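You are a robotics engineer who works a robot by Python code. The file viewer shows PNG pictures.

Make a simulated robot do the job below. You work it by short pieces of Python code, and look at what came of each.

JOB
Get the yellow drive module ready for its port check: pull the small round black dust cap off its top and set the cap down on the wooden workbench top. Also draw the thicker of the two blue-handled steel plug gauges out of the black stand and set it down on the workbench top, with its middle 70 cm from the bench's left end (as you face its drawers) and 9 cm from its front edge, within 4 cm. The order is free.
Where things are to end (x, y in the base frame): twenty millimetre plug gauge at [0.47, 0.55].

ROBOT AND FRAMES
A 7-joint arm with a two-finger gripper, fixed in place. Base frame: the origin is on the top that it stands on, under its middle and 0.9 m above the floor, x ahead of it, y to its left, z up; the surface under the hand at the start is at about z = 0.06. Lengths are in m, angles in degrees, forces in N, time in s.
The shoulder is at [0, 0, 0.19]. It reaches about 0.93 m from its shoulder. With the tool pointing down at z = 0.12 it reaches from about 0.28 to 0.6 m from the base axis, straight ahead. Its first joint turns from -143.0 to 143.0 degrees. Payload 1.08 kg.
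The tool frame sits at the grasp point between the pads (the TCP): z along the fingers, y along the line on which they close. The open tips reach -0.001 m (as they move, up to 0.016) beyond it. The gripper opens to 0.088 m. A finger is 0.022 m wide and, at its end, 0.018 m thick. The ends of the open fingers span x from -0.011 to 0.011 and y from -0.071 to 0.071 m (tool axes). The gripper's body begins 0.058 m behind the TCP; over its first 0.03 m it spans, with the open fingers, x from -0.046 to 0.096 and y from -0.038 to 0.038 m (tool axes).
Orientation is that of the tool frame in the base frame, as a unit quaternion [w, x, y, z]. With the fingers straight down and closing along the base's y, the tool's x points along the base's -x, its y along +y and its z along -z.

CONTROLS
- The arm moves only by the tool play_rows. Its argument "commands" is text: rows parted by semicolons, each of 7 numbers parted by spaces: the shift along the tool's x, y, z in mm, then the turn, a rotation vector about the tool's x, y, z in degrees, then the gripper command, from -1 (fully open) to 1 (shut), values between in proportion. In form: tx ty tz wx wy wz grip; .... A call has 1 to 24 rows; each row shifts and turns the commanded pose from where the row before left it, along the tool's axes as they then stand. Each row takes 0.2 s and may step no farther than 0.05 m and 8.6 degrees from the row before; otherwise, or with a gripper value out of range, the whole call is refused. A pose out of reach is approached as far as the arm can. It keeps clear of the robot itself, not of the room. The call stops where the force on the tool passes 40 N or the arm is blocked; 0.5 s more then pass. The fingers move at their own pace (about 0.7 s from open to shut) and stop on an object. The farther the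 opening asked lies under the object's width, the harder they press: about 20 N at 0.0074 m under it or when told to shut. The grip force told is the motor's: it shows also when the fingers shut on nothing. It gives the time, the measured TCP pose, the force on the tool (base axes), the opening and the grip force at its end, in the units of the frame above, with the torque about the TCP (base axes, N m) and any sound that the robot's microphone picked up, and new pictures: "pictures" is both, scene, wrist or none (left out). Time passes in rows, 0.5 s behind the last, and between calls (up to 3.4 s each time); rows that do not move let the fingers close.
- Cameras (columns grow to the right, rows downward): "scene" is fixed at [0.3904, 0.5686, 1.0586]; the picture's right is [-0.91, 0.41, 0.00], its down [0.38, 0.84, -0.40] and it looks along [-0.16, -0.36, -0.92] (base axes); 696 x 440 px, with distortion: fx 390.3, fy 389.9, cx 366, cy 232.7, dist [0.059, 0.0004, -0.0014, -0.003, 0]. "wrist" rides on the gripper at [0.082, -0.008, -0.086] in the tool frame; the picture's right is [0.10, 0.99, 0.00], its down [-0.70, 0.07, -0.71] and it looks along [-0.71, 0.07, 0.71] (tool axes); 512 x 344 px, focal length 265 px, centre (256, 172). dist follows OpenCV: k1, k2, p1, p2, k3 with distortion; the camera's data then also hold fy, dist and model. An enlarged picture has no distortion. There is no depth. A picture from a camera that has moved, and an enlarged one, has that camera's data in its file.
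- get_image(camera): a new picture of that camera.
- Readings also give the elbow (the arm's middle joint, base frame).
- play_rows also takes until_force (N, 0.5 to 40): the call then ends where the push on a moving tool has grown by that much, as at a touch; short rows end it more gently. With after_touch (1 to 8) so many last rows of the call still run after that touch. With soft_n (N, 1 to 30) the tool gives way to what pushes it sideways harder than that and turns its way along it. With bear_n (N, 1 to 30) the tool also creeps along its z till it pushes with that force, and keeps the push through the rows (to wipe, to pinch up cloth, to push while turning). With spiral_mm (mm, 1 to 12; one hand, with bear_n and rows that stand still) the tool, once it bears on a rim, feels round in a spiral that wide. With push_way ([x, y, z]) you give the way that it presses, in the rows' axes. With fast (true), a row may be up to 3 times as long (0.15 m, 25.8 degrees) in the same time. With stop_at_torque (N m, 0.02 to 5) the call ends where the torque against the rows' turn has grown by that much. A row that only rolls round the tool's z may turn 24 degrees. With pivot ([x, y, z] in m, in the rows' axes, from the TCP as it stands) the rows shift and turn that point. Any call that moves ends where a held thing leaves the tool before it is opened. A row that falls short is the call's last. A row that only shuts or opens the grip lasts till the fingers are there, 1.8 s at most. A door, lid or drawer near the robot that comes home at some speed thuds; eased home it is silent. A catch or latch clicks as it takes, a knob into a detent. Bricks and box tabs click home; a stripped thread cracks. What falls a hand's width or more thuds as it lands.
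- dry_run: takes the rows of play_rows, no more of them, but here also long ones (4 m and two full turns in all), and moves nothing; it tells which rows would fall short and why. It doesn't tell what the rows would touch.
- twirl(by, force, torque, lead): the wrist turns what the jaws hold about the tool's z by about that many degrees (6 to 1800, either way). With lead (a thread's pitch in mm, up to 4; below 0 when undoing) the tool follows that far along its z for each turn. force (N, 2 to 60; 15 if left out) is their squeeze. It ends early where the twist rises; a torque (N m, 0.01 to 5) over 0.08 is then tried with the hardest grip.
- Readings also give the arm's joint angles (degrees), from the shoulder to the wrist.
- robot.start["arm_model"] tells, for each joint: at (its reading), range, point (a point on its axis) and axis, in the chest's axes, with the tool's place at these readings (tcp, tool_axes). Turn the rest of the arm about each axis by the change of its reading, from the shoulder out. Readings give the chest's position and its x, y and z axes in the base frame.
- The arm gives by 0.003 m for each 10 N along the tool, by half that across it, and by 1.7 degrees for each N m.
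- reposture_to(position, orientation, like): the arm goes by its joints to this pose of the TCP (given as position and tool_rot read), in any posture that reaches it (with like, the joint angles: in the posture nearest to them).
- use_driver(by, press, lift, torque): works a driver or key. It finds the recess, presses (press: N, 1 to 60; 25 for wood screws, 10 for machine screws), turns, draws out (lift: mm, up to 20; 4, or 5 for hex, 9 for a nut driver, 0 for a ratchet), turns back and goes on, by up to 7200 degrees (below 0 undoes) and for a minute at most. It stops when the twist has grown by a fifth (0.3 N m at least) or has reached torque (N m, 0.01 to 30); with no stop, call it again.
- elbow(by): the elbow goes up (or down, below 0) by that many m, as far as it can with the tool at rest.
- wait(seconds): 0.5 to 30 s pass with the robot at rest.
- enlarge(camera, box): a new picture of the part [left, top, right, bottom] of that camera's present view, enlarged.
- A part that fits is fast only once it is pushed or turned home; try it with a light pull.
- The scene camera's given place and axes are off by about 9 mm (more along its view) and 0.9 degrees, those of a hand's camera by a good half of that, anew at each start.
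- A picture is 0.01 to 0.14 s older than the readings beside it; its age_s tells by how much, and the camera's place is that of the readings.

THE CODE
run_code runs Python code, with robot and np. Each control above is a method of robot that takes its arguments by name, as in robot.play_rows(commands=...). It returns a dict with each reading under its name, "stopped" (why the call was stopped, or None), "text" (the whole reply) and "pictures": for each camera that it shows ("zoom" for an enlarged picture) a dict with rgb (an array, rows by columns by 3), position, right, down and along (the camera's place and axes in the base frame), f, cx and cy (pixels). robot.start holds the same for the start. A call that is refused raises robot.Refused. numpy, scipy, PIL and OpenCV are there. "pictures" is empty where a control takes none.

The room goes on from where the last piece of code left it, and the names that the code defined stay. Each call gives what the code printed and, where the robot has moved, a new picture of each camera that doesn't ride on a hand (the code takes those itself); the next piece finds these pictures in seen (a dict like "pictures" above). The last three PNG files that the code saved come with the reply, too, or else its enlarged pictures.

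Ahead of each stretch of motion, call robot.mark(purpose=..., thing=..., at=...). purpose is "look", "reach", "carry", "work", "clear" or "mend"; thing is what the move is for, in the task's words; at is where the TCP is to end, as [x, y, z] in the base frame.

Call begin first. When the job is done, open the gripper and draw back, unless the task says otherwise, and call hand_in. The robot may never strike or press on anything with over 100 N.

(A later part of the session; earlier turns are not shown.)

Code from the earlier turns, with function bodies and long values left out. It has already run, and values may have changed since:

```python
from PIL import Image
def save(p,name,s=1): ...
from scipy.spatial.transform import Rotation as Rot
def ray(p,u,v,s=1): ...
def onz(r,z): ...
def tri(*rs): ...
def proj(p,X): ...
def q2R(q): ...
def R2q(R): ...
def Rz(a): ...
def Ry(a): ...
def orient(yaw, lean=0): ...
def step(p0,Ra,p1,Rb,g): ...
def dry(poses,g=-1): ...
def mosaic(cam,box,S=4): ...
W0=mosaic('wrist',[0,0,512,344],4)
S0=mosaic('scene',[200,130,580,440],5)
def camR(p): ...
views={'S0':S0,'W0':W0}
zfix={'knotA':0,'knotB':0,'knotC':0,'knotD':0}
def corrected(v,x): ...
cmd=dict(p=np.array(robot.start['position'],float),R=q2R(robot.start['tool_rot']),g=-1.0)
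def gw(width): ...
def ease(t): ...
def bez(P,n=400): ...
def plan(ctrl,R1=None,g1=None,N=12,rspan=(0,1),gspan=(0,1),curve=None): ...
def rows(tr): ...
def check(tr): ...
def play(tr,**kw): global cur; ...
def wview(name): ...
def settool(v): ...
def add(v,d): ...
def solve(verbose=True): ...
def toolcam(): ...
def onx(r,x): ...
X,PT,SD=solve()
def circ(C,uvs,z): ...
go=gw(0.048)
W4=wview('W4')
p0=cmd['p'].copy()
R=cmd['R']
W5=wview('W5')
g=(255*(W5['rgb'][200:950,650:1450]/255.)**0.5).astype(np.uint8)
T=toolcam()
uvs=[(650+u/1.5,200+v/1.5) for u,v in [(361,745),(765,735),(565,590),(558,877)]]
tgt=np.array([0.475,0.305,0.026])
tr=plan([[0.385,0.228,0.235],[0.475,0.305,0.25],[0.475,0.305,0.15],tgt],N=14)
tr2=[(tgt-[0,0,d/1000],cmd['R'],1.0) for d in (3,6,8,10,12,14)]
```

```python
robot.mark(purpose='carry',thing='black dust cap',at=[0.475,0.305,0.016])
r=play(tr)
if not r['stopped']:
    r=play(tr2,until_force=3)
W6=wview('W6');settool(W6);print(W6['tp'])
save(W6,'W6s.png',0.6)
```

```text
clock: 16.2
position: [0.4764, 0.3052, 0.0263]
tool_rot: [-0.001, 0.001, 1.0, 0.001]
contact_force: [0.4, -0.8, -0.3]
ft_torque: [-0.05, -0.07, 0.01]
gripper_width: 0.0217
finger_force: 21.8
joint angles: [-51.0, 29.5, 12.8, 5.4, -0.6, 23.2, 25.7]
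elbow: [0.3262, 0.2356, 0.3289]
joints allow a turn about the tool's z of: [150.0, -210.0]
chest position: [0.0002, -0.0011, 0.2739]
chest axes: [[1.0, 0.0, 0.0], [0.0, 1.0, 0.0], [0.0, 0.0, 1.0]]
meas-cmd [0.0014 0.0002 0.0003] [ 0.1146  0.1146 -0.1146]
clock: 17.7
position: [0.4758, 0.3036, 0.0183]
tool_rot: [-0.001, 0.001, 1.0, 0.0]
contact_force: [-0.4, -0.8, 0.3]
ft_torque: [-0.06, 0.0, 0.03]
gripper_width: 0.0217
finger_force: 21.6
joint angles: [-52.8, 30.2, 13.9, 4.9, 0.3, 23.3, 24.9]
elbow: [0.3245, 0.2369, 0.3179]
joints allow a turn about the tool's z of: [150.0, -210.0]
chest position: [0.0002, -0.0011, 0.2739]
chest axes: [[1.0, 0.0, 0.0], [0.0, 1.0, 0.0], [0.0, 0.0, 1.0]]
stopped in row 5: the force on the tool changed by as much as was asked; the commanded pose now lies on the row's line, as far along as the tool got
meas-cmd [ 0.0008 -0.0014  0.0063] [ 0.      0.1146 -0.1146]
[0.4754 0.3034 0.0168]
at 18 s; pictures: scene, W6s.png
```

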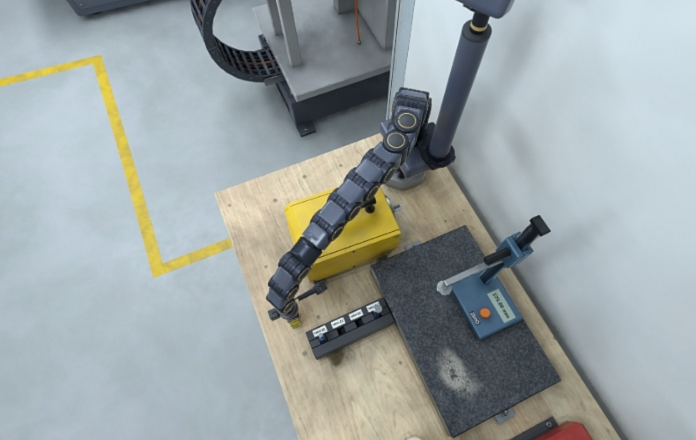

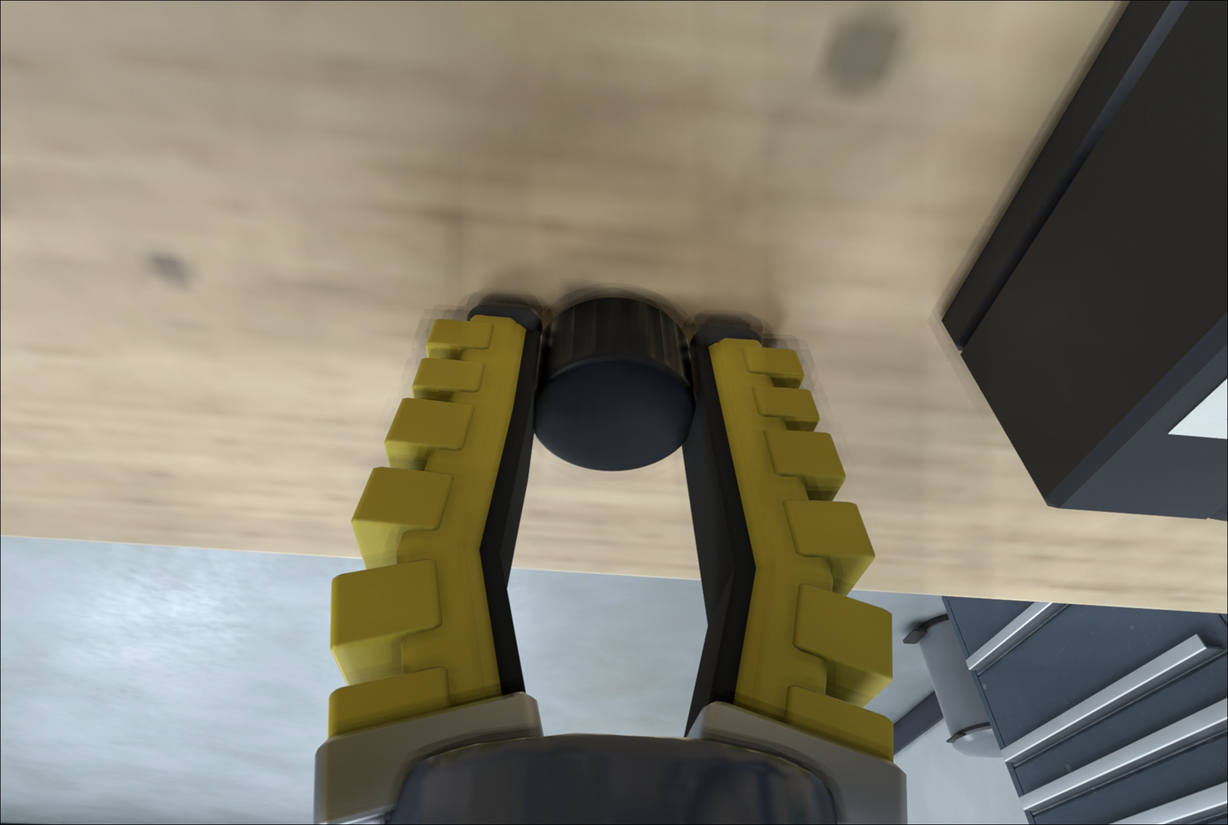

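```python
cmd['p']=np.array([0.475,0.305,0.017])
C0=corrected(W0,X)
crop=W0['rgb'][320:500,850:990]
Image.fromarray((255*(crop/255.)**0.6).astype(np.uint8)).resize((140*6,180*6),Image.BICUBIC).save('zg.png')
G=PT['g20']
for zz in (0.111,0.1,0.095,0.09,0.085,0.08,0.07,0.046):
    print(zz,(proj(C0,[G[0]-0.01,G[1],zz])-[850,320])*6,(proj(C0,[G[0],G[1]-0.01,zz])-[850,320])*6,(proj(C0,[G[0],G[1]+0.01,zz])-[850,320])*6)
Sc=corrected(S0,X)
print('hg base',[onz(ray(Sc,*uv),0.10) for uv in [(1258,778),(1398,1038),(1605,935)]])
print('granite',[onz(ray(Sc,*uv),0.058) for uv in [(855,680),(1262,1520)]])
print('module',[onz(ray(Sc,*uv),0.16) for uv in [(1003,505),(875,230),(560,655)]])
print('hg tip',tri(ray(Sc,1229,760),ray(C0,1088,401)))
print('sponge',[onz(ray(C0,*uv),0.0) for uv in [(1345,730),(1420,632)]],'bottle',onz(ray(C0,1505,480),0.02))
boxes={'module':([0.14,0.05,0],[0.415,0.258,0.165]),'port':([0.335,0.18,0],[0.372,0.22,0.18]),'handle':([0.18,0.14,0],[0.325,0.175,0.218]),'granite':([-0.1,0.27,0],[0.243,0.69,0.06]),
'stand':([0.245,0.363,0],[0.462,0.434,0.046]),'g10':([0.418,0.391,0],[0.434,0.407,0.112]),'hgarm':([-0.05,0.425,0.24],[0.162,0.462,0.30]),'hgcol':([-0.06,0.41,0],[0.07,0.47,0.41]),'hgbase':([-0.05,0.38,0],[0.13,0.55,0.11]),
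'sponge':([0.44,0.66,0],[0.53,0.76,0.03]),'bottle':([0.29,0.70,0],[0.42,0.82,0.26])}
def handpts(wd):
    P=[]
    for s in (-1,1):
        for x in (-0.011,0.011):
            for y,z in ((wd/2,0.015),(wd/2+0.022,0.01),(wd/2+0.022,-0.02),(0.04,-0.06)): P.append((x,s*y,z,0))
    P+=[(0.093,-0.008,-0.097,0.027),(0.06,-0.008,-0.1,0.012),(-0.035,0,-0.085,0.022)]
    P+=[(0,0,z,0.042) for z in (-0.09,-0.12,-0.15,-0.18,-0.21)]
    return np.array(P)
def clear(tr):
    out={}
    for p,R,g in tr:
        H=handpts((1-g)/2*0.088); Q=p+H[:,:3]@R.T
        for n,(a,b) in boxes.items():
            d=(np.linalg.norm(np.maximum(np.maximum(np.array(a)-Q,Q-np.array(b)),0),axis=1)-H[:,3]).min(); out[n]=min(out.get(n,9),round(float(d),3))
    return out
LEAN=35;YAW=33
RG=orient(YAW,LEAN); rad=np.array([np.cos(np.radians(YAW)),np.sin(np.radians(YAW)),0])
grasp=np.array([G[0],G[1],0.100])
pre=grasp-0.015*rad+[0,0,0.052]
g_old=cmd['g'];cmd['g']=gw(0.052)
trA=plan([[0.475,0.305,0.17],[0.46,0.32,0.24],[0.30,0.375,0.24],pre],RG,None,N=18,rspan=(0.3,0.97))
cmd['g']=g_old
print(clear(trA),clear([(grasp,RG,gw(0.052))]));check(trA)
```

```text
0.111 [395.6601 646.0961] [231.2846 768.5654] [548.2942 799.5457]
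0.1 [409.7466 552.4017] [248.2579 674.0185] [559.2389 704.7374]
0.095 [415.9724 510.9923] [255.7628 632.214 ] [564.0786 662.8133]
0.09 [422.0913 470.2933] [263.1409 591.1156] [568.8369 621.595 ]
0.085 [428.1062 430.2865] [270.3954 550.7055] [573.5157 581.0648]
0.08 [434.0196 390.9544] [277.5295 510.9667] [578.117  541.2055]
0.07 [445.5522 314.2472] [291.4478 433.4369] [587.0949 463.4345]
0.046 [471.7295 140.1336] [323.0663 257.3121] [607.4937 286.7306]
hg base [array([0.0793, 0.4205, 0.1   ]), array([0.0816, 0.561 , 0.1   ]), array([-0.0372,  0.5607,  0.1   ])]
granite [array([0.2368, 0.2763, 0.058 ]), array([0.237 , 0.7203, 0.058 ])]
module [array([0.1464, 0.2531, 0.16  ]), array([0.1369, 0.0807, 0.16  ]), array([0.3787, 0.2357, 0.16  ])]
hg tip (array([0.1483, 0.4393, 0.2866]), [0.0007, 0.0007])
sponge [array([0.5249, 0.6719, 0.    ]), array([0.4382, 0.6879, 0.    ])] bottle [0.3202 0.6801 0.02  ]
{'module': 0.012, 'port': 0.051, 'handle': 0.108, 'granite': 0.074, 'stand': 0.01, 'g10': 0.041, 'hgarm': 0.042, 'hgcol': 0.084, 'hgbase': 0.073, 'sponge': 0.307, 'bottle': 0.264} {'module': 0.036, 'port': 0.137, 'handle': 0.119, 'granite': 0.026, 'stand': 0.035, 'g10': 0.106, 'hgarm': 0.044, 'hgcol': 0.088, 'hgbase': 0.047, 'sponge': 0.285, 'bottle': 0.254}
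rows 18 max step 32.5 max turn 5.9 every row is in reach
at 18 s; pictures: scene, zg.png
```

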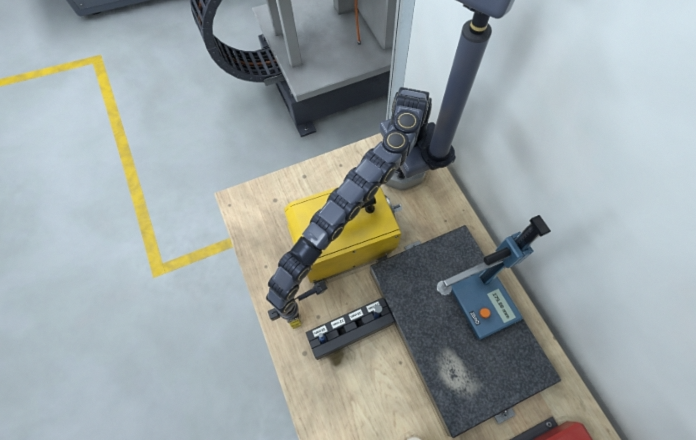

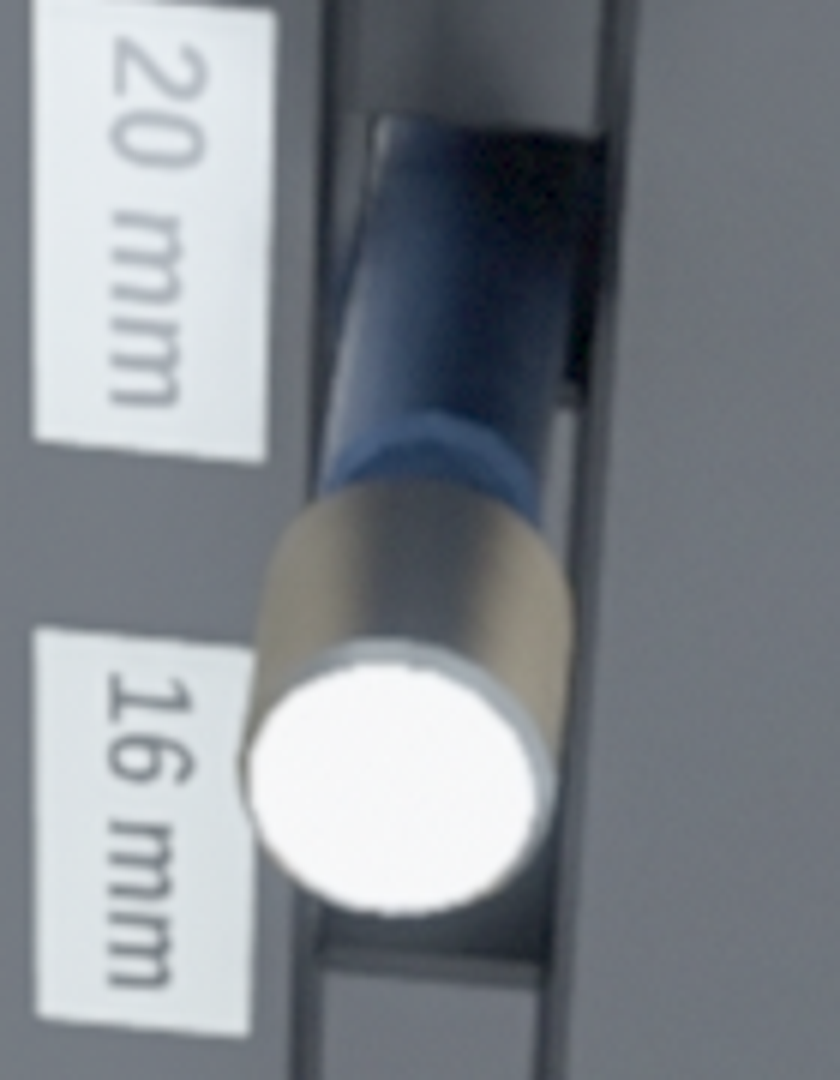

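```python
robot.mark(purpose='clear',thing='black dust cap',at=[round(float(v),3) for v in trA[4][0]])
go=gw(0.050)
trA=[(p,R,go) for p,R,_ in trA]
r=play([(cmd['p'],cmd['R'],go)])
robot.mark(purpose='reach',thing='twenty millimetre plug gauge',at=[round(float(v),3) for v in pre])
r=play(trA)
W7=wview('W7');settool(W7);print(W7['tp'])
```

```text
clock: 18.3
position: [0.4755, 0.3031, 0.0176]
tool_rot: [-0.001, 0.001, 1.0, 0.0]
contact_force: [-0.2, -0.6, 0.2]
mean force: [0.06, -0.1, -0.14]
ft_torque: [-0.01, 0.02, -0.03]
gripper_width: 0.0521
finger_force: 3.2
joint angles: [-52.7, 30.3, 13.9, 4.7, 0.4, 23.4, 24.8]
elbow: [0.325, 0.2349, 0.319]
joints allow a turn about the tool's z of: [150.0, -210.0]
chest position: [0.0002, -0.0011, 0.2739]
chest axes: [[1.0, 0.0, 0.0], [0.0, 1.0, 0.0], [0.0, 0.0, 1.0]]
meas-cmd [ 0.0005 -0.0019  0.0006] [ 0.      0.1146 -0.1146]
clock: 22.2
position: [0.2639, 0.392, 0.152]
tool_rot: [0.286, -0.271, 0.915, 0.085]
contact_force: [0.2, -1.1, -0.1]
ft_torque: [0.02, -0.03, 0.01]
gripper_width: 0.0521
finger_force: 2.9
joint angles: [-56.5, 12.1, -17.3, 29.6, -10.3, -1.2, 61.9]
elbow: [0.071, 0.2782, 0.4783]
joints allow a turn about the tool's z of: [240.0, -80.0]
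chest position: [0.0002, -0.0011, 0.2739]
chest axes: [[1.0, 0.0, 0.0], [0.0, 1.0, 0.0], [0.0, 0.0, 1.0]]
meas-cmd [-0.0002  0.001   0.    ] [-0.1243  0.248   0.0056]
[0.2641 0.3916 0.1511]
at 22 s; pictures: scene
```

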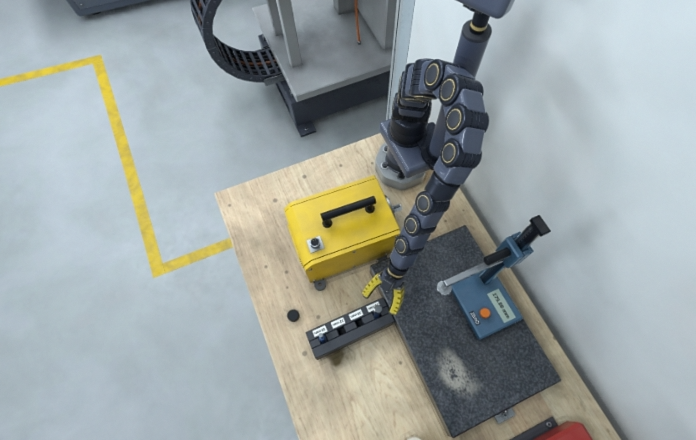

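View /workdir/runs/start0/W7.png

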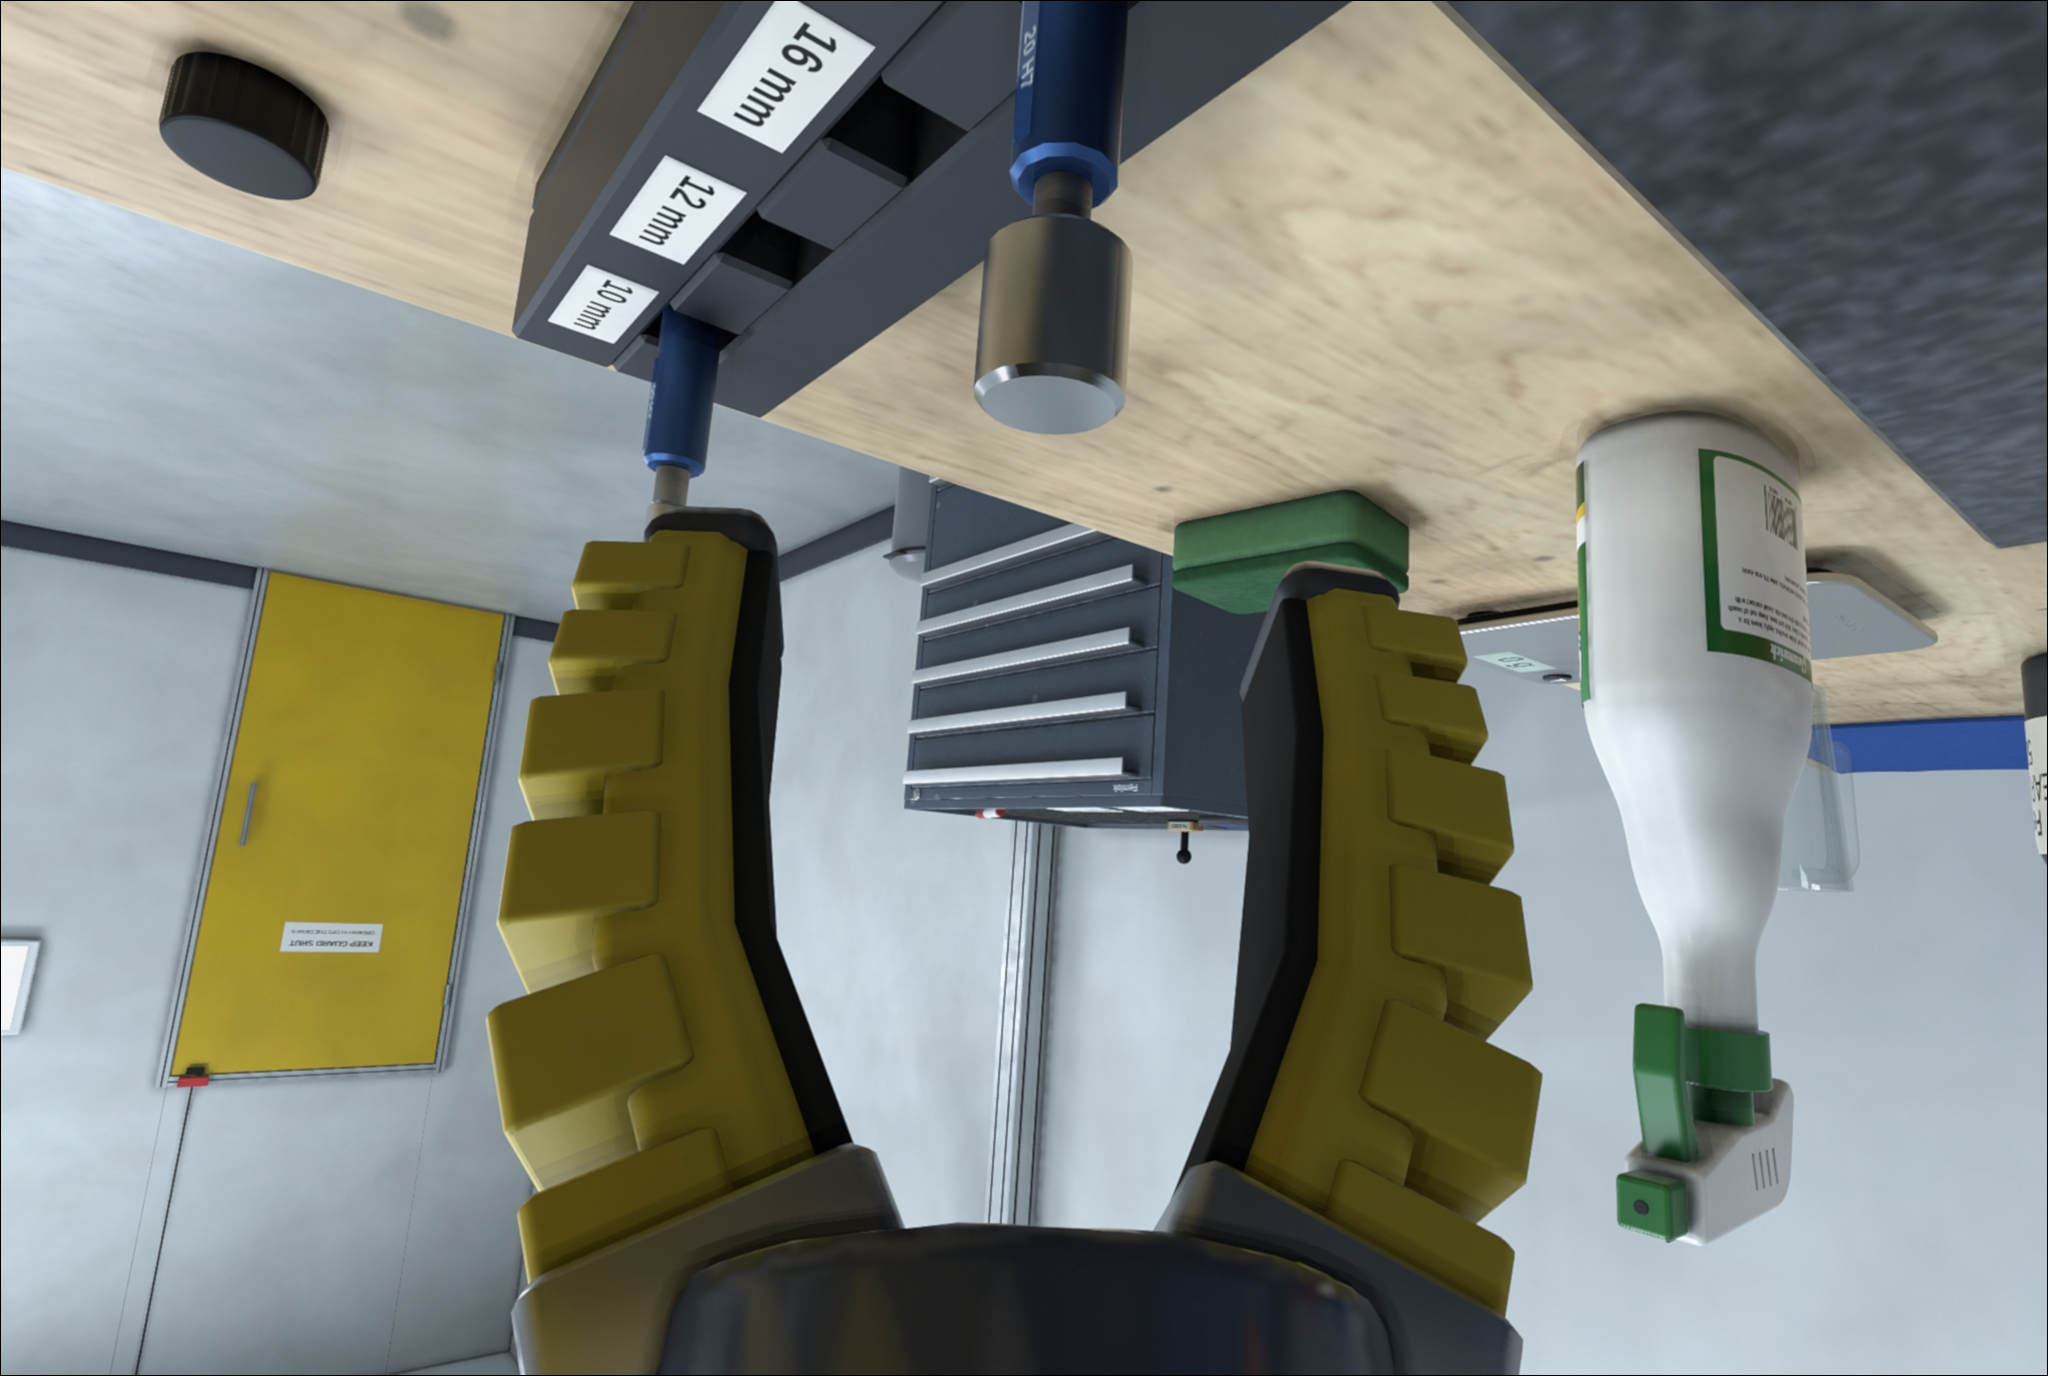

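```python
views['W7']=W7
add('W7',{'g20':(1049,404),'l10a':(548,321),'l10b':(589,264),'l10c':(658,291),'l12a':(610,233),'l12b':(666,155),'l12c':(747,193),'l12d':(684,264),'l16a':(697,111),'l16d':(781,152),'knotG':(1162,489)})
add('W0',{'knotG':(1301,694)});zfix['knotG']=0
X,PT,SD=solve()
G=PT['g20'];print(G,SD['g20'])
C7=corrected(W7,X)
for uv,rr in (((1062,214),0.01),((1050,364),0.01),((1065,143),0.0075)):
    o,d=ray(C7,*uv); t=(np.linalg.norm((G-o)[:2])-rr)/np.linalg.norm(d[:2]); print(uv,o+t*d)
o,d=ray(C7,1074,5); t=np.linalg.norm((G-o)[:2])/np.linalg.norm(d[:2]); print('handle axis low',o+t*d)
print('cap',onz(ray(C7,240,157),0.017))
print('bottle',onz(ray(C7,1690,412),0.0),onz(ray(C7,1580,445),0.0),'sponge',onz(ray(C7,1175,525),0),onz(ray(C7,1350,490),0))
```

```text
xplane -0.0003013431883413018
xplane 0.0005926075949955956
cost 29.515760209730274 scene [0.0083 0.0046 0.0032] [ 0.205   0.6031 -0.1504] wrist [ 0.001  -0.      0.0025] [ 0.4618 -0.2276 -0.3149] sd [0.001  0.0003 0.0014] edges [ 0.5626 -0.149 ]
W0 tool [0.1327 0.4278 0.3743] [-0.0108  0.1086  0.023 ]
W1 tool [0.3535 0.1997 0.2456] [-0.0091 -0.1582 -0.1585]
W2 tool [0.3558 0.2004 0.185 ] [0.065  0.0356 0.0884]
W3 tool [0.3551 0.2007 0.2235] [-0.0411 -0.0631 -0.046 ]
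W7 tool [0.2647 0.3904 0.1518] [-0.0604 -0.0856  0.0055]
[0.276  0.4    0.1121] [0.001  0.0008 0.001 ]
(1062, 214) [0.2681 0.3939 0.0913]
(1050, 364) [0.2682 0.3937 0.1115]
(1065, 143) [0.2702 0.3952 0.0794]
handle axis low [0.2762 0.3997 0.0519]
cap [0.4751 0.3033 0.017 ]
bottle [0.3096 0.7045 0.    ] [0.3481 0.7074 0.    ] sponge [0.5263 0.6745 0.    ] [0.4373 0.6904 0.    ]
at 22 s; pictures: none, as the robot has not moved
```

```python
grasp=np.array([0.2760,0.4002,0.1005])+0.003*RG[:,2]
tr=plan([grasp-0.004*rad+[0,0,0.02],grasp],None,gw(0.042),N=7,gspan=(0.2,0.9))
tr+=[tr[-1],(grasp,RG,1.0)]
print(clear(tr))
RP=orient(49,LEAN)
place=np.array([0.47,0.55,0.095])+0.003*RP[:,2]
print(robot.dry_run(commands=rows(tr+[(grasp+[0,0,0.07],RG,1),(place+[0,0,0.04],RP,1),(place-[0,0,0.008],RP,1)]))['text'])
robot.mark(purpose='reach',thing='twenty millimetre plug gauge',at=[round(float(v),3) for v in grasp])
r=play(tr)
W8=wview('W8');settool(W8);print(W8['tp'])
save(W8,'W8s.png',0.7)
```

```text
{'module': 0.029, 'port': 0.136, 'handle': 0.113, 'granite': 0.025, 'stand': 0.033, 'g10': 0.106, 'hgarm': 0.042, 'hgcol': 0.084, 'hgbase': 0.045, 'sponge': 0.284, 'bottle': 0.256}
would fall short: row 12 (row 12: the arm can't take that pose from this posture; short by 0.025 m and 0.0 degrees; no clear posture reaches the last pose from here; it does with the tool turned by [14.0, 0.0, 6.0] degrees about the base axes)
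clock: 24.7
position: [0.2788, 0.4006, 0.1003]
tool_rot: [0.287, -0.269, 0.915, 0.085]
contact_force: [1.5, 0.5, 3.1]
mean force: [0.12, 0.1, 0.95]
ft_torque: [-0.04, -0.05, -0.01]
gripper_width: 0.0116
finger_force: 22.4
joint angles: [-50.0, 15.3, -22.9, 27.7, -5.3, -2.3, 64.4]
elbow: [0.086, 0.2957, 0.4282]
joints allow a turn about the tool's z of: [190.0, -310.0]
chest position: [0.0002, -0.0011, 0.2739]
chest axes: [[1.0, 0.0, 0.0], [0.0, 1.0, 0.0], [0.0, 0.0, 1.0]]
meas-cmd [ 0.0014 -0.0005  0.0023] [-0.0272  0.1628 -0.2138]
[0.2796 0.4006 0.1008]
at 25 s; pictures: scene, W8s.png
```

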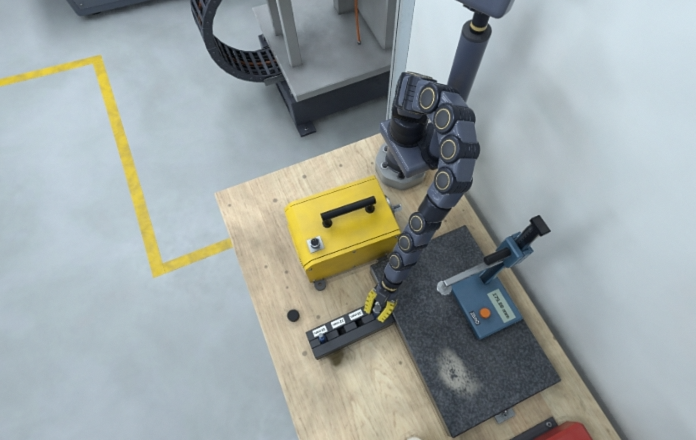

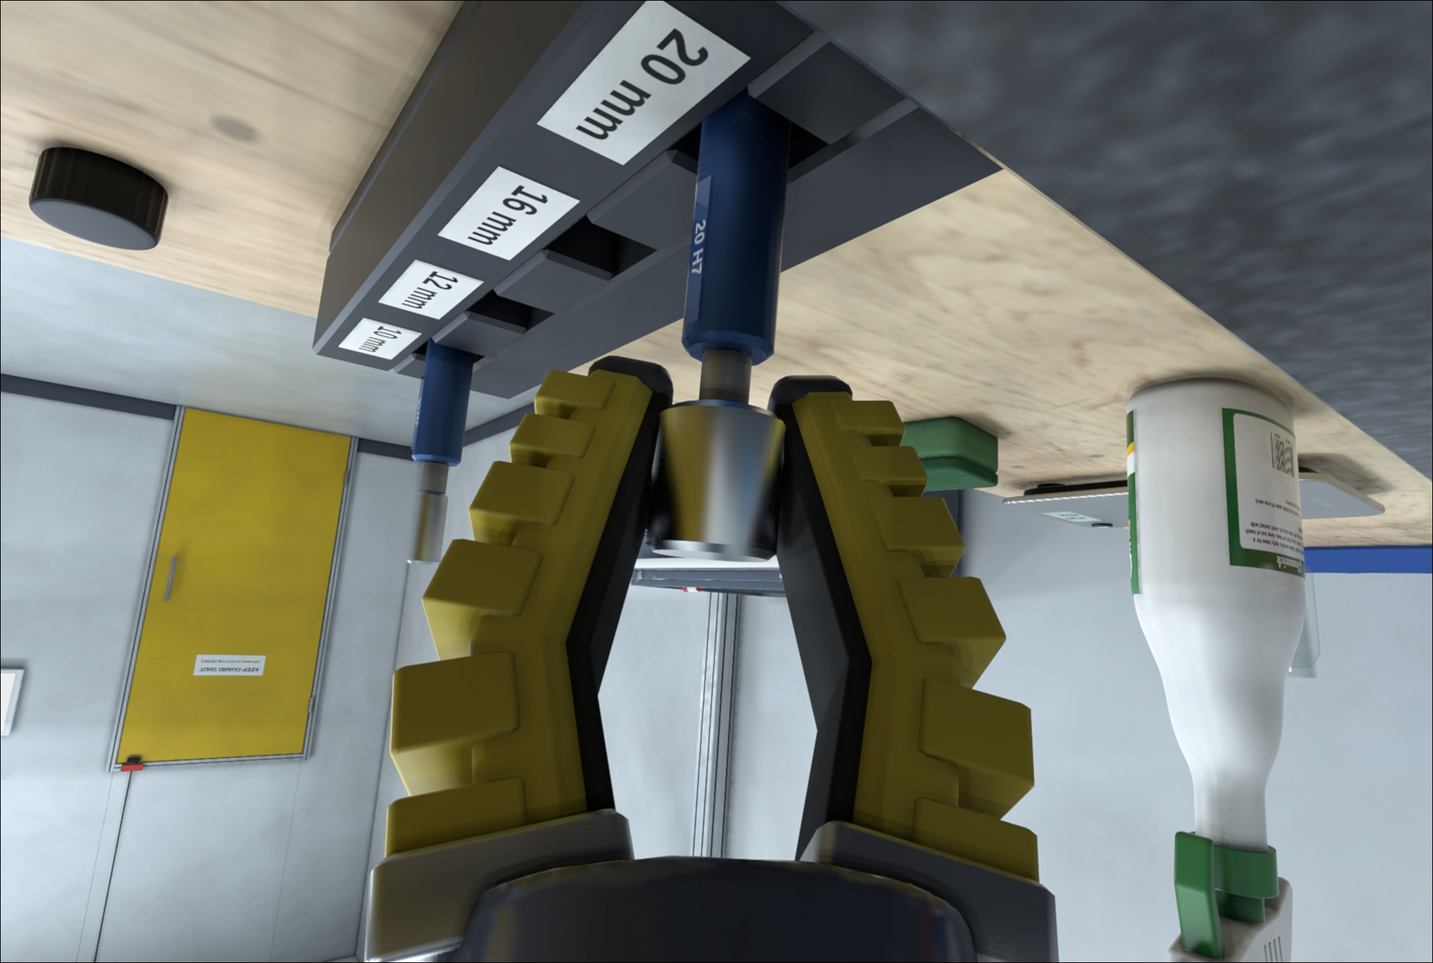

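```python
def mkpath(xy,yaw,zend,lean=LEAN):
    RP=orient(yaw,lean); p0=cmd['p'].copy(); sv=dict(cmd)
    a=[(p0+[0,0,0.03],RG,1.0),(p0+[0,0,0.065],RG,1.0)]
    cmd['p']=a[-1][0]
    end=np.array([xy[0],xy[1],zend])+0.003*RP[:,2]
    b=plan([cmd['p']+[0.03,0.03,0.02],end+[0,0,0.07],end+[0,0,0.012]],RP,N=14)
    cmd.update(sv)
    return a+b+[(end+[0,0,0.006],RP,1.0),(end,RP,1.0),(end-[0,0,0.005],RP,1.0)]
for yaw in (33,40,45,49,55):
    for xy in ((0.47,0.55),(0.463,0.542),(0.457,0.535)):
        print(yaw,xy,robot.dry_run(commands=rows(mkpath(xy,yaw,0.094)))['text'])
```

```text
33 (0.47, 0.55) would fall short: row 14, 15 (row 14: the arm can't take that pose from this posture; short by 0.004 m and 0.0 degrees; no clear posture reaches the last pose from here; it does with the tool turned by [10.0, 7.0, 9.0] degrees about the base axes)
33 (0.463, 0.542) every row is in reach
33 (0.457, 0.535) every row is in reach
40 (0.47, 0.55) would fall short: row 15 (row 15: the arm can't take that pose from this posture; short by 0.007 m and 0.0 degrees; no clear posture reaches the last pose from here; it does with the tool turned by [9.0, 8.0, 9.0] degrees about the base axes)
40 (0.463, 0.542) every row is in reach
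40 (0.457, 0.535) every row is in reach
45 (0.47, 0.55) would fall short: row 18 (row 18: the arm can't take that pose from this posture; short by 0.007 m and 0.0 degrees; no clear posture reaches the last pose from here; it does with the tool turned by [14.0, -1.0, 6.0] degrees about the base axes)
45 (0.463, 0.542) every row is in reach
45 (0.457, 0.535) every row is in reach
49 (0.47, 0.55) would fall short: row 17 (row 17: the arm can't take that pose from this posture; short by 0.007 m and 0.0 degrees; no clear posture reaches the last pose from here; it does with the tool turned by [14.0, 0.0, 6.0] degrees about the base axes)
49 (0.463, 0.542) every row is in reach
49 (0.457, 0.535) every row is in reach
55 (0.47, 0.55) would fall short: row 17 (row 17: the arm can't take that pose from this posture; short by 0.007 m and 0.0 degrees; no clear posture reaches the last pose from here; it does with the tool turned by [14.0, 1.0, 6.0] degrees about the base axes)
55 (0.463, 0.542) every row is in reach
55 (0.457, 0.535) every row is in reach
at 25 s; pictures: scene
```

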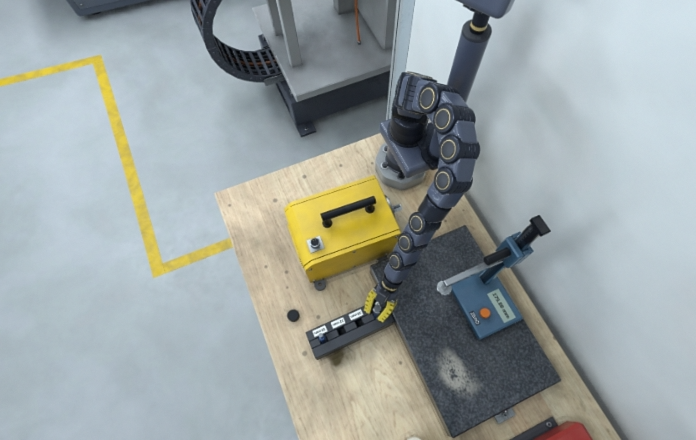

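```python
tgt=cmd['p']+[0,0,0.068]
tr=plan([tgt],N=12)
print(clear(tr))
robot.mark(purpose='work',thing='twenty millimetre plug gauge',at=[round(float(v),3) for v in tgt])
r=play(tr)
W9=wview('W9');settool(W9);print(W9['tp'])
save(W9,'W9s.png',0.7)
z=robot.enlarge(camera='scene',box=[335,270,435,335])['pictures']['zoom'];save(z,'zs.png',1.7)
```

```text
{'module': 0.038, 'port': 0.141, 'handle': 0.121, 'granite': 0.032, 'stand': 0.035, 'g10': 0.116, 'hgarm': 0.041, 'hgcol': 0.088, 'hgbase': 0.045, 'sponge': 0.291, 'bottle': 0.273}
clock: 27.3
position: [0.2786, 0.4017, 0.166]
tool_rot: [0.286, -0.27, 0.916, 0.085]
contact_force: [-0.7, -0.7, -1.5]
ft_torque: [0.03, -0.03, 0.0]
gripper_width: 0.0094
finger_force: 21.9
joint angles: [-54.6, 12.1, -15.3, 28.3, -11.5, 0.3, 58.0]
elbow: [0.0901, 0.2774, 0.4908]
joints allow a turn about the tool's z of: [290.0, -300.0]
chest position: [0.0002, -0.0011, 0.2739]
chest axes: [[1.0, 0.0, 0.0], [0.0, 1.0, 0.0], [0.0, 0.0, 1.0]]
meas-cmd [ 0.0012  0.0006 -0.    ] [-0.101   0.2906 -0.1301]
[0.2798 0.4003 0.1649]
at 27 s; pictures: scene, W9s.png, zs.png
```

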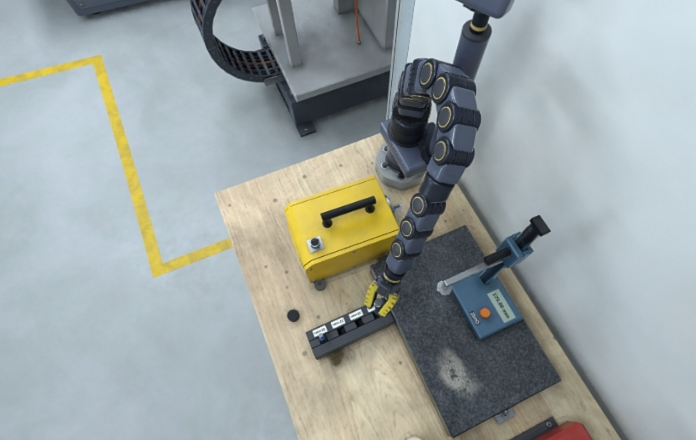

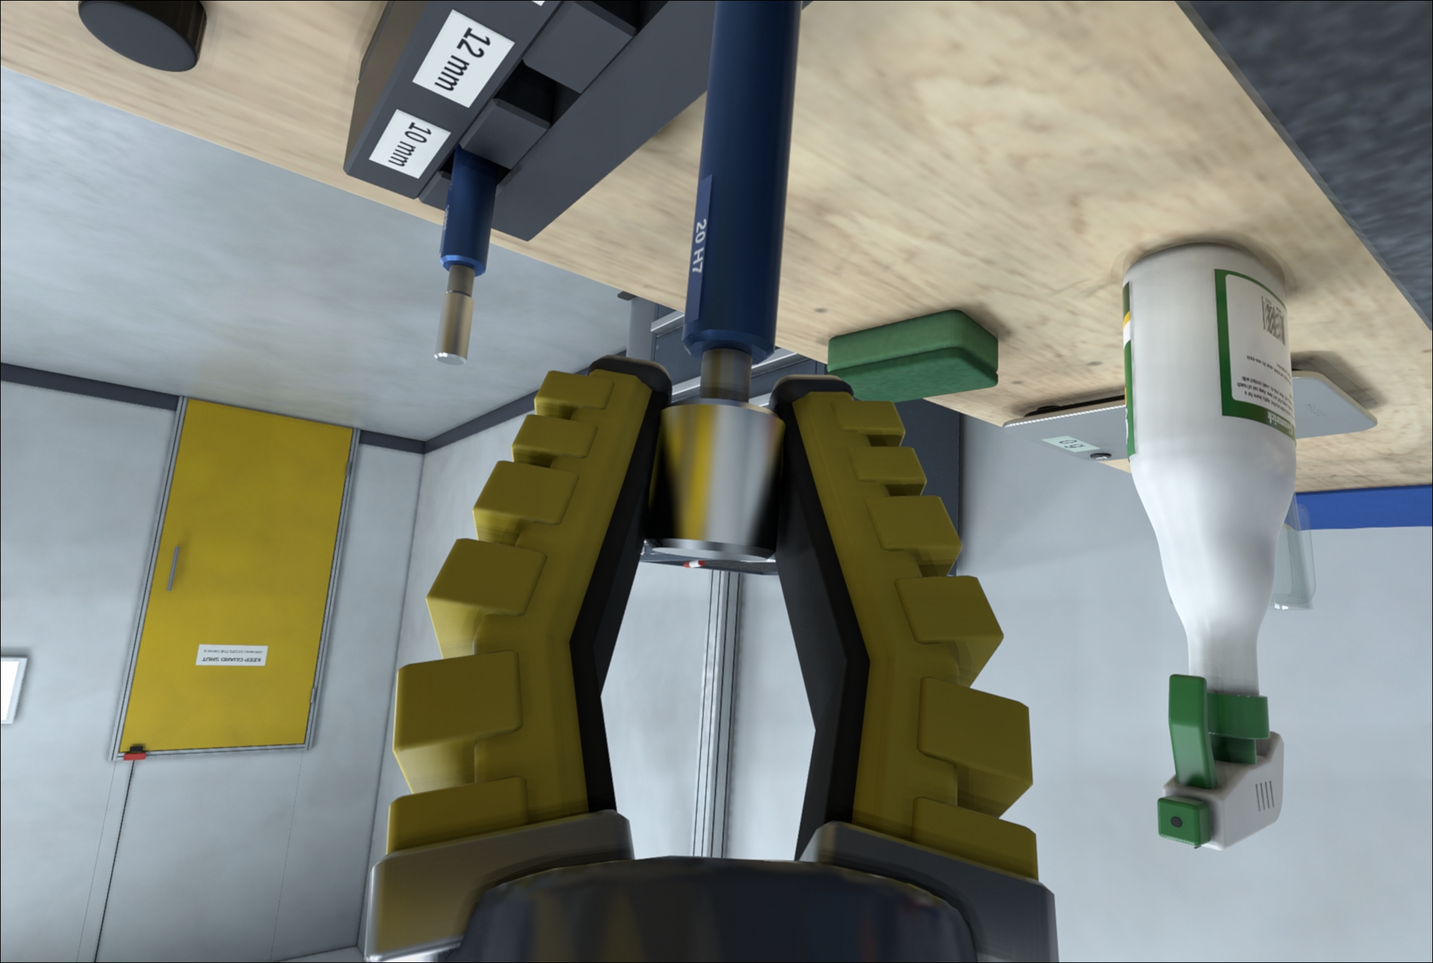

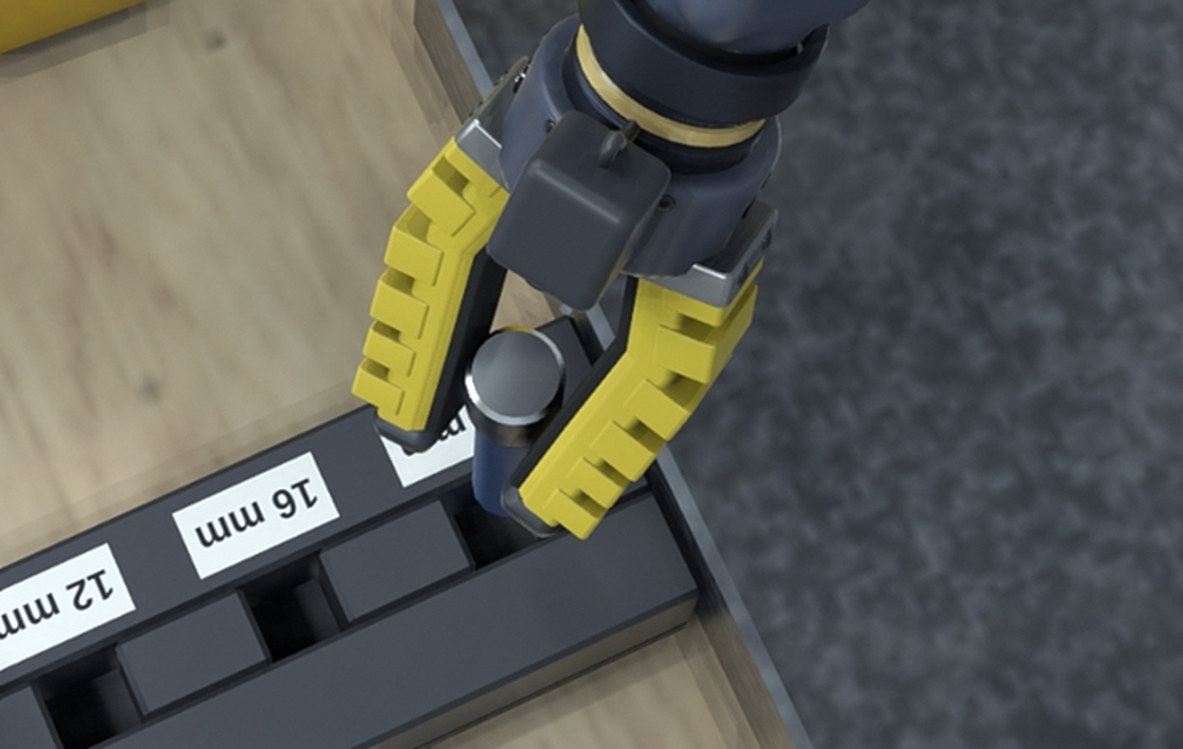

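```python
def blue_edges(V,vs):
    I=V['rgb'].astype(float); out=[]
    for v in vs:
        row=I[v-1:v+2].mean(0); b=(row[:,2]-row[:,0])/(row.sum(1)+20)
        uc=int(np.interp(v,[0,470],[1083,1044]))
        e=[]
        for s in (-1,1):
            us=np.arange(uc+s*45,uc+s*85,s); y=b[us]; th=(y[:6].mean()+y[-6:].mean())/2
            k=np.where(y<th)[0][0]; e.append(us[k-1]+s*(y[k-1]-th)/(y[k-1]-y[k]))
        out.append((v,*e))
    return np.array(out)
def lum_edges(V,vs):
    I=V['rgb'].astype(float); out=[]
    for v in vs:
        row=I[v-1:v+2].mean(0)[:,0]
        uc=int(np.interp(v,[0,470],[1083,1044])); e=[]
        for s in (-1,1):
            us=np.arange(uc+s*50,uc+s*76,s); g=np.abs(np.gradient(row[us])); k=g.argmax(); sl=slice(max(k-3,0),k+4); e.append((us[sl]*g[sl]).sum()/g[sl].sum())
        out.append((v,*e))
    return np.array(out)
def axis_from(V):
    E=lum_edges(V,range(15,440,12)); C=corrected(V,X); ns=[];fits=[]
    for j in (1,2):
        m=np.ones(len(E),bool)
        for it in range(4):
            c=np.polyfit(E[m,0],E[m,j],1); rs=E[:,j]-np.polyval(c,E[:,0]); m=np.abs(rs)<max(1.0,1.5*np.median(np.abs(rs)))
        fits.append((c,m.sum(),rs[m].std()))
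        n=np.cross(ray(C,np.polyval(c,10),10)[1],ray(C,np.polyval(c,440),440)[1]); ns.append(n/np.linalg.norm(n))
    a=np.cross(*ns);a/=np.linalg.norm(a);a*=np.sign(a[2])
    print(fits); print('axis',a,'tilt radial/lateral deg',np.degrees(a@rad),np.degrees(a@np.cross([0,0,1],rad)), 'half angle',np.arccos(ns[0]@ns[1])/2)
    return a
a9=axis_from(W9)
Z=dict(z);Z['kind']='s';Zc=corrected(Z,X)
top=tri(ray(Zc,515,376,1.7),ray(corrected(W9,X),711/0.7,550/0.7));print('top',top)
T0=top[0]
for L in (0.095,0.1,0.105,0.11):
    print(L,[(proj(Zc,T0+[0.0075*np.cos(t),0.0075*np.sin(t),-L])*1.7).round(0) for t in (0.0,0.5,1.0)])
zz=robot.enlarge(camera='scene',box=[365,292,392,322])['pictures']['zoom']
Image.fromarray((255*(zz['rgb']/255.)**0.6).astype(np.uint8)).resize((1392,882),Image.BICUBIC).save('zs2.png')
ZZ=dict(zz);ZZ['kind']='s';ZZc=corrected(ZZ,X)
```

```text
[(array([  -0.1023, 1024.0974]), np.int64(23), np.float64(0.2508243881145087)), (array([  -0.0785, 1145.0855]), np.int64(36), np.float64(0.09506425452503187))]
axis [ 0.0079 -0.0201  0.9998] tilt radial/lateral deg -0.24539907836013083 -1.21093355905786 half angle 0.06545726696578746
top (array([0.2773, 0.3986, 0.177 ]), [0.0002, 0.0002])
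0.095 [array([465., 491.]), array([476., 504.]), array([492., 511.])]
0.1 [array([465., 496.]), array([475., 509.]), array([491., 516.])]
0.105 [array([464., 501.]), array([475., 514.]), array([490., 520.])]
0.11 [array([463., 505.]), array([474., 519.]), array([490., 525.])]
at 27 s; pictures: zs2.png
```

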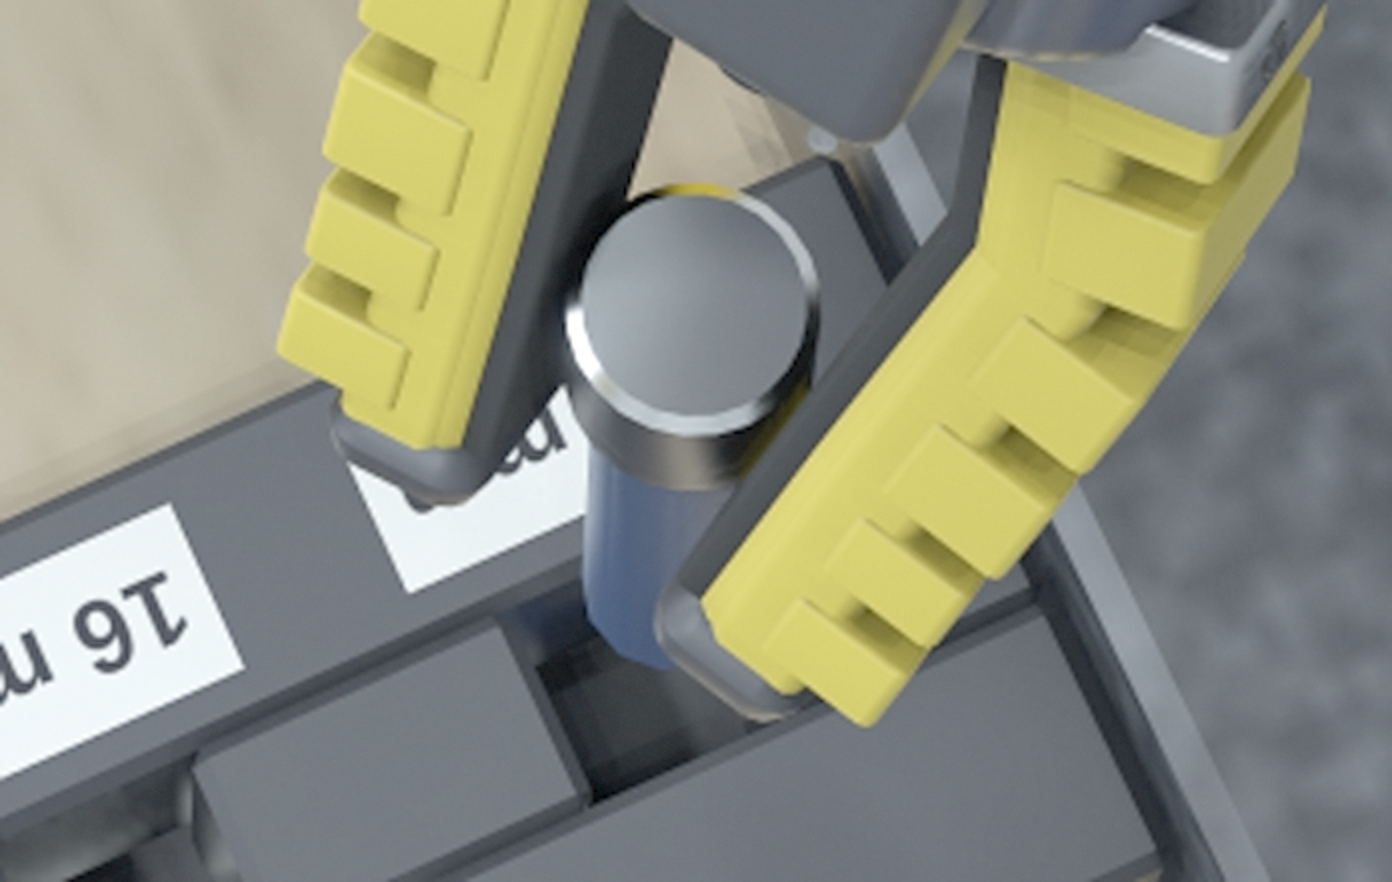

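```python
fix=Rot.from_rotvec(np.cross(a9,[0,0,1])*0.9).as_matrix()
def mk(xy,yaw):
    RP=Rz(yaw-YAW)@fix@RG
    end=np.array([xy[0],xy[1],0.104])
    b=plan([cmd['p']+[0.06,0.05,0.005],end+[-0.005,-0.005,0.06],end],RP,N=16,rspan=(0.05,0.85))
    c=[(end-[0,0,d/1000],RP,1.0) for d in (4,8,11,14,16,18,20,22,24,26)]
    return b,c,RP
for yaw in (42,48):
    for xy in ((0.466,0.546),(0.463,0.542),(0.460,0.538),(0.457,0.535)):
        b,c,RP=mk(xy,yaw)
        print(yaw,xy,robot.dry_run(commands=rows(b+c[1::2]))['text'][:130])
b,c,RP=mk((0.460,0.538),48);print(clear(b+c));print(np.array([p for p,_,_ in b]))
```

```text
42 (0.466, 0.546) every row is in reach
42 (0.463, 0.542) every row is in reach
42 (0.46, 0.538) every row is in reach
42 (0.457, 0.535) every row is in reach
48 (0.466, 0.546) every row is in reach
48 (0.463, 0.542) every row is in reach
48 (0.46, 0.538) every row is in reach
48 (0.457, 0.535) every row is in reach
{'module': 0.045, 'port': 0.142, 'handle': 0.123, 'granite': 0.094, 'stand': 0.032, 'g10': 0.022, 'hgarm': 0.041, 'hgcol': 0.089, 'hgbase': 0.081, 'sponge': 0.107, 'bottle': 0.14}
[[0.2796 0.4029 0.1662]
 [0.2858 0.408  0.1666]
 [0.2954 0.4157 0.1671]
 [0.3081 0.4257 0.1673]
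 [0.3232 0.4373 0.1672]
 [0.3401 0.4501 0.1664]
 [0.3582 0.4636 0.1647]
 [0.377  0.4774 0.1619]
 [0.3956 0.491  0.1579]
 [0.4134 0.5039 0.1523]
 [0.4296 0.5156 0.1449]
 [0.443  0.5253 0.1356]
 [0.4527 0.5323 0.1249]
 [0.4579 0.5362 0.1144]
 [0.4597 0.5377 0.1068]
 [0.46   0.538  0.104 ]]
at 27 s; pictures: scene
```

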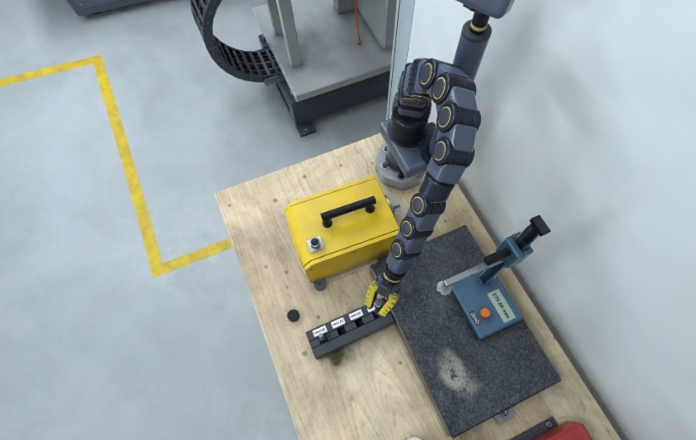

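```python
b,c,RP=mk((0.463,0.542),42);print(clear(b+c));check(b)
robot.mark(purpose='carry',thing='twenty millimetre plug gauge',at=[0.463,0.542,0.088])
r=play(b)
W10=wview('W10');settool(W10);print(W10['tp'])
save(W10,'W10s.png',0.7)
rad=np.array([np.cos(np.radians(42)),np.sin(np.radians(42)),0])
a10=axis_from(W10)
z=robot.enlarge(camera='scene',box=[285,345,385,410])['pictures']['zoom'];save(z,'zs.png',1.7)
```

```text
{'module': 0.045, 'port': 0.147, 'handle': 0.123, 'granite': 0.094, 'stand': 0.033, 'g10': 0.036, 'hgarm': 0.04, 'hgcol': 0.089, 'hgbase': 0.081, 'sponge': 0.103, 'bottle': 0.138}
rows 16 max step 23.9 max turn 1.1 every row is in reach
clock: 30.9
position: [0.4637, 0.5418, 0.1034]
tool_rot: [0.282, -0.343, 0.891, 0.098]
contact_force: [0.0, -0.4, -0.3]
ft_torque: [0.0, -0.01, 0.02]
gripper_width: 0.0094
finger_force: 22.1
joint angles: [-54.9, 30.9, 2.3, 1.6, -7.6, 15.7, 11.7]
elbow: [0.2551, 0.3236, 0.3246]
joints allow a turn about the tool's z of: [160.0, -190.0]
chest position: [0.0002, -0.0011, 0.2739]
chest axes: [[1.0, 0.0, 0.0], [0.0, 1.0, 0.0], [0.0, 0.0, 1.0]]
meas-cmd [ 0.0007 -0.0002 -0.0006] [-0.0343  0.0569 -0.2306]
[0.4636 0.542  0.103 ]
[(array([  -0.1011, 1023.5683]), np.int64(31), np.float64(0.13829239912014074)), (array([  -0.0773, 1144.5835]), np.int64(36), np.float64(0.10038738842818243))]
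axis [-0.0022 -0.0029  1.    ] tilt radial/lateral deg -0.20689308930012112 -0.038947894775523226 half angle 0.06552623075275381
at 31 s; pictures: scene, W10s.png, zs.png
```

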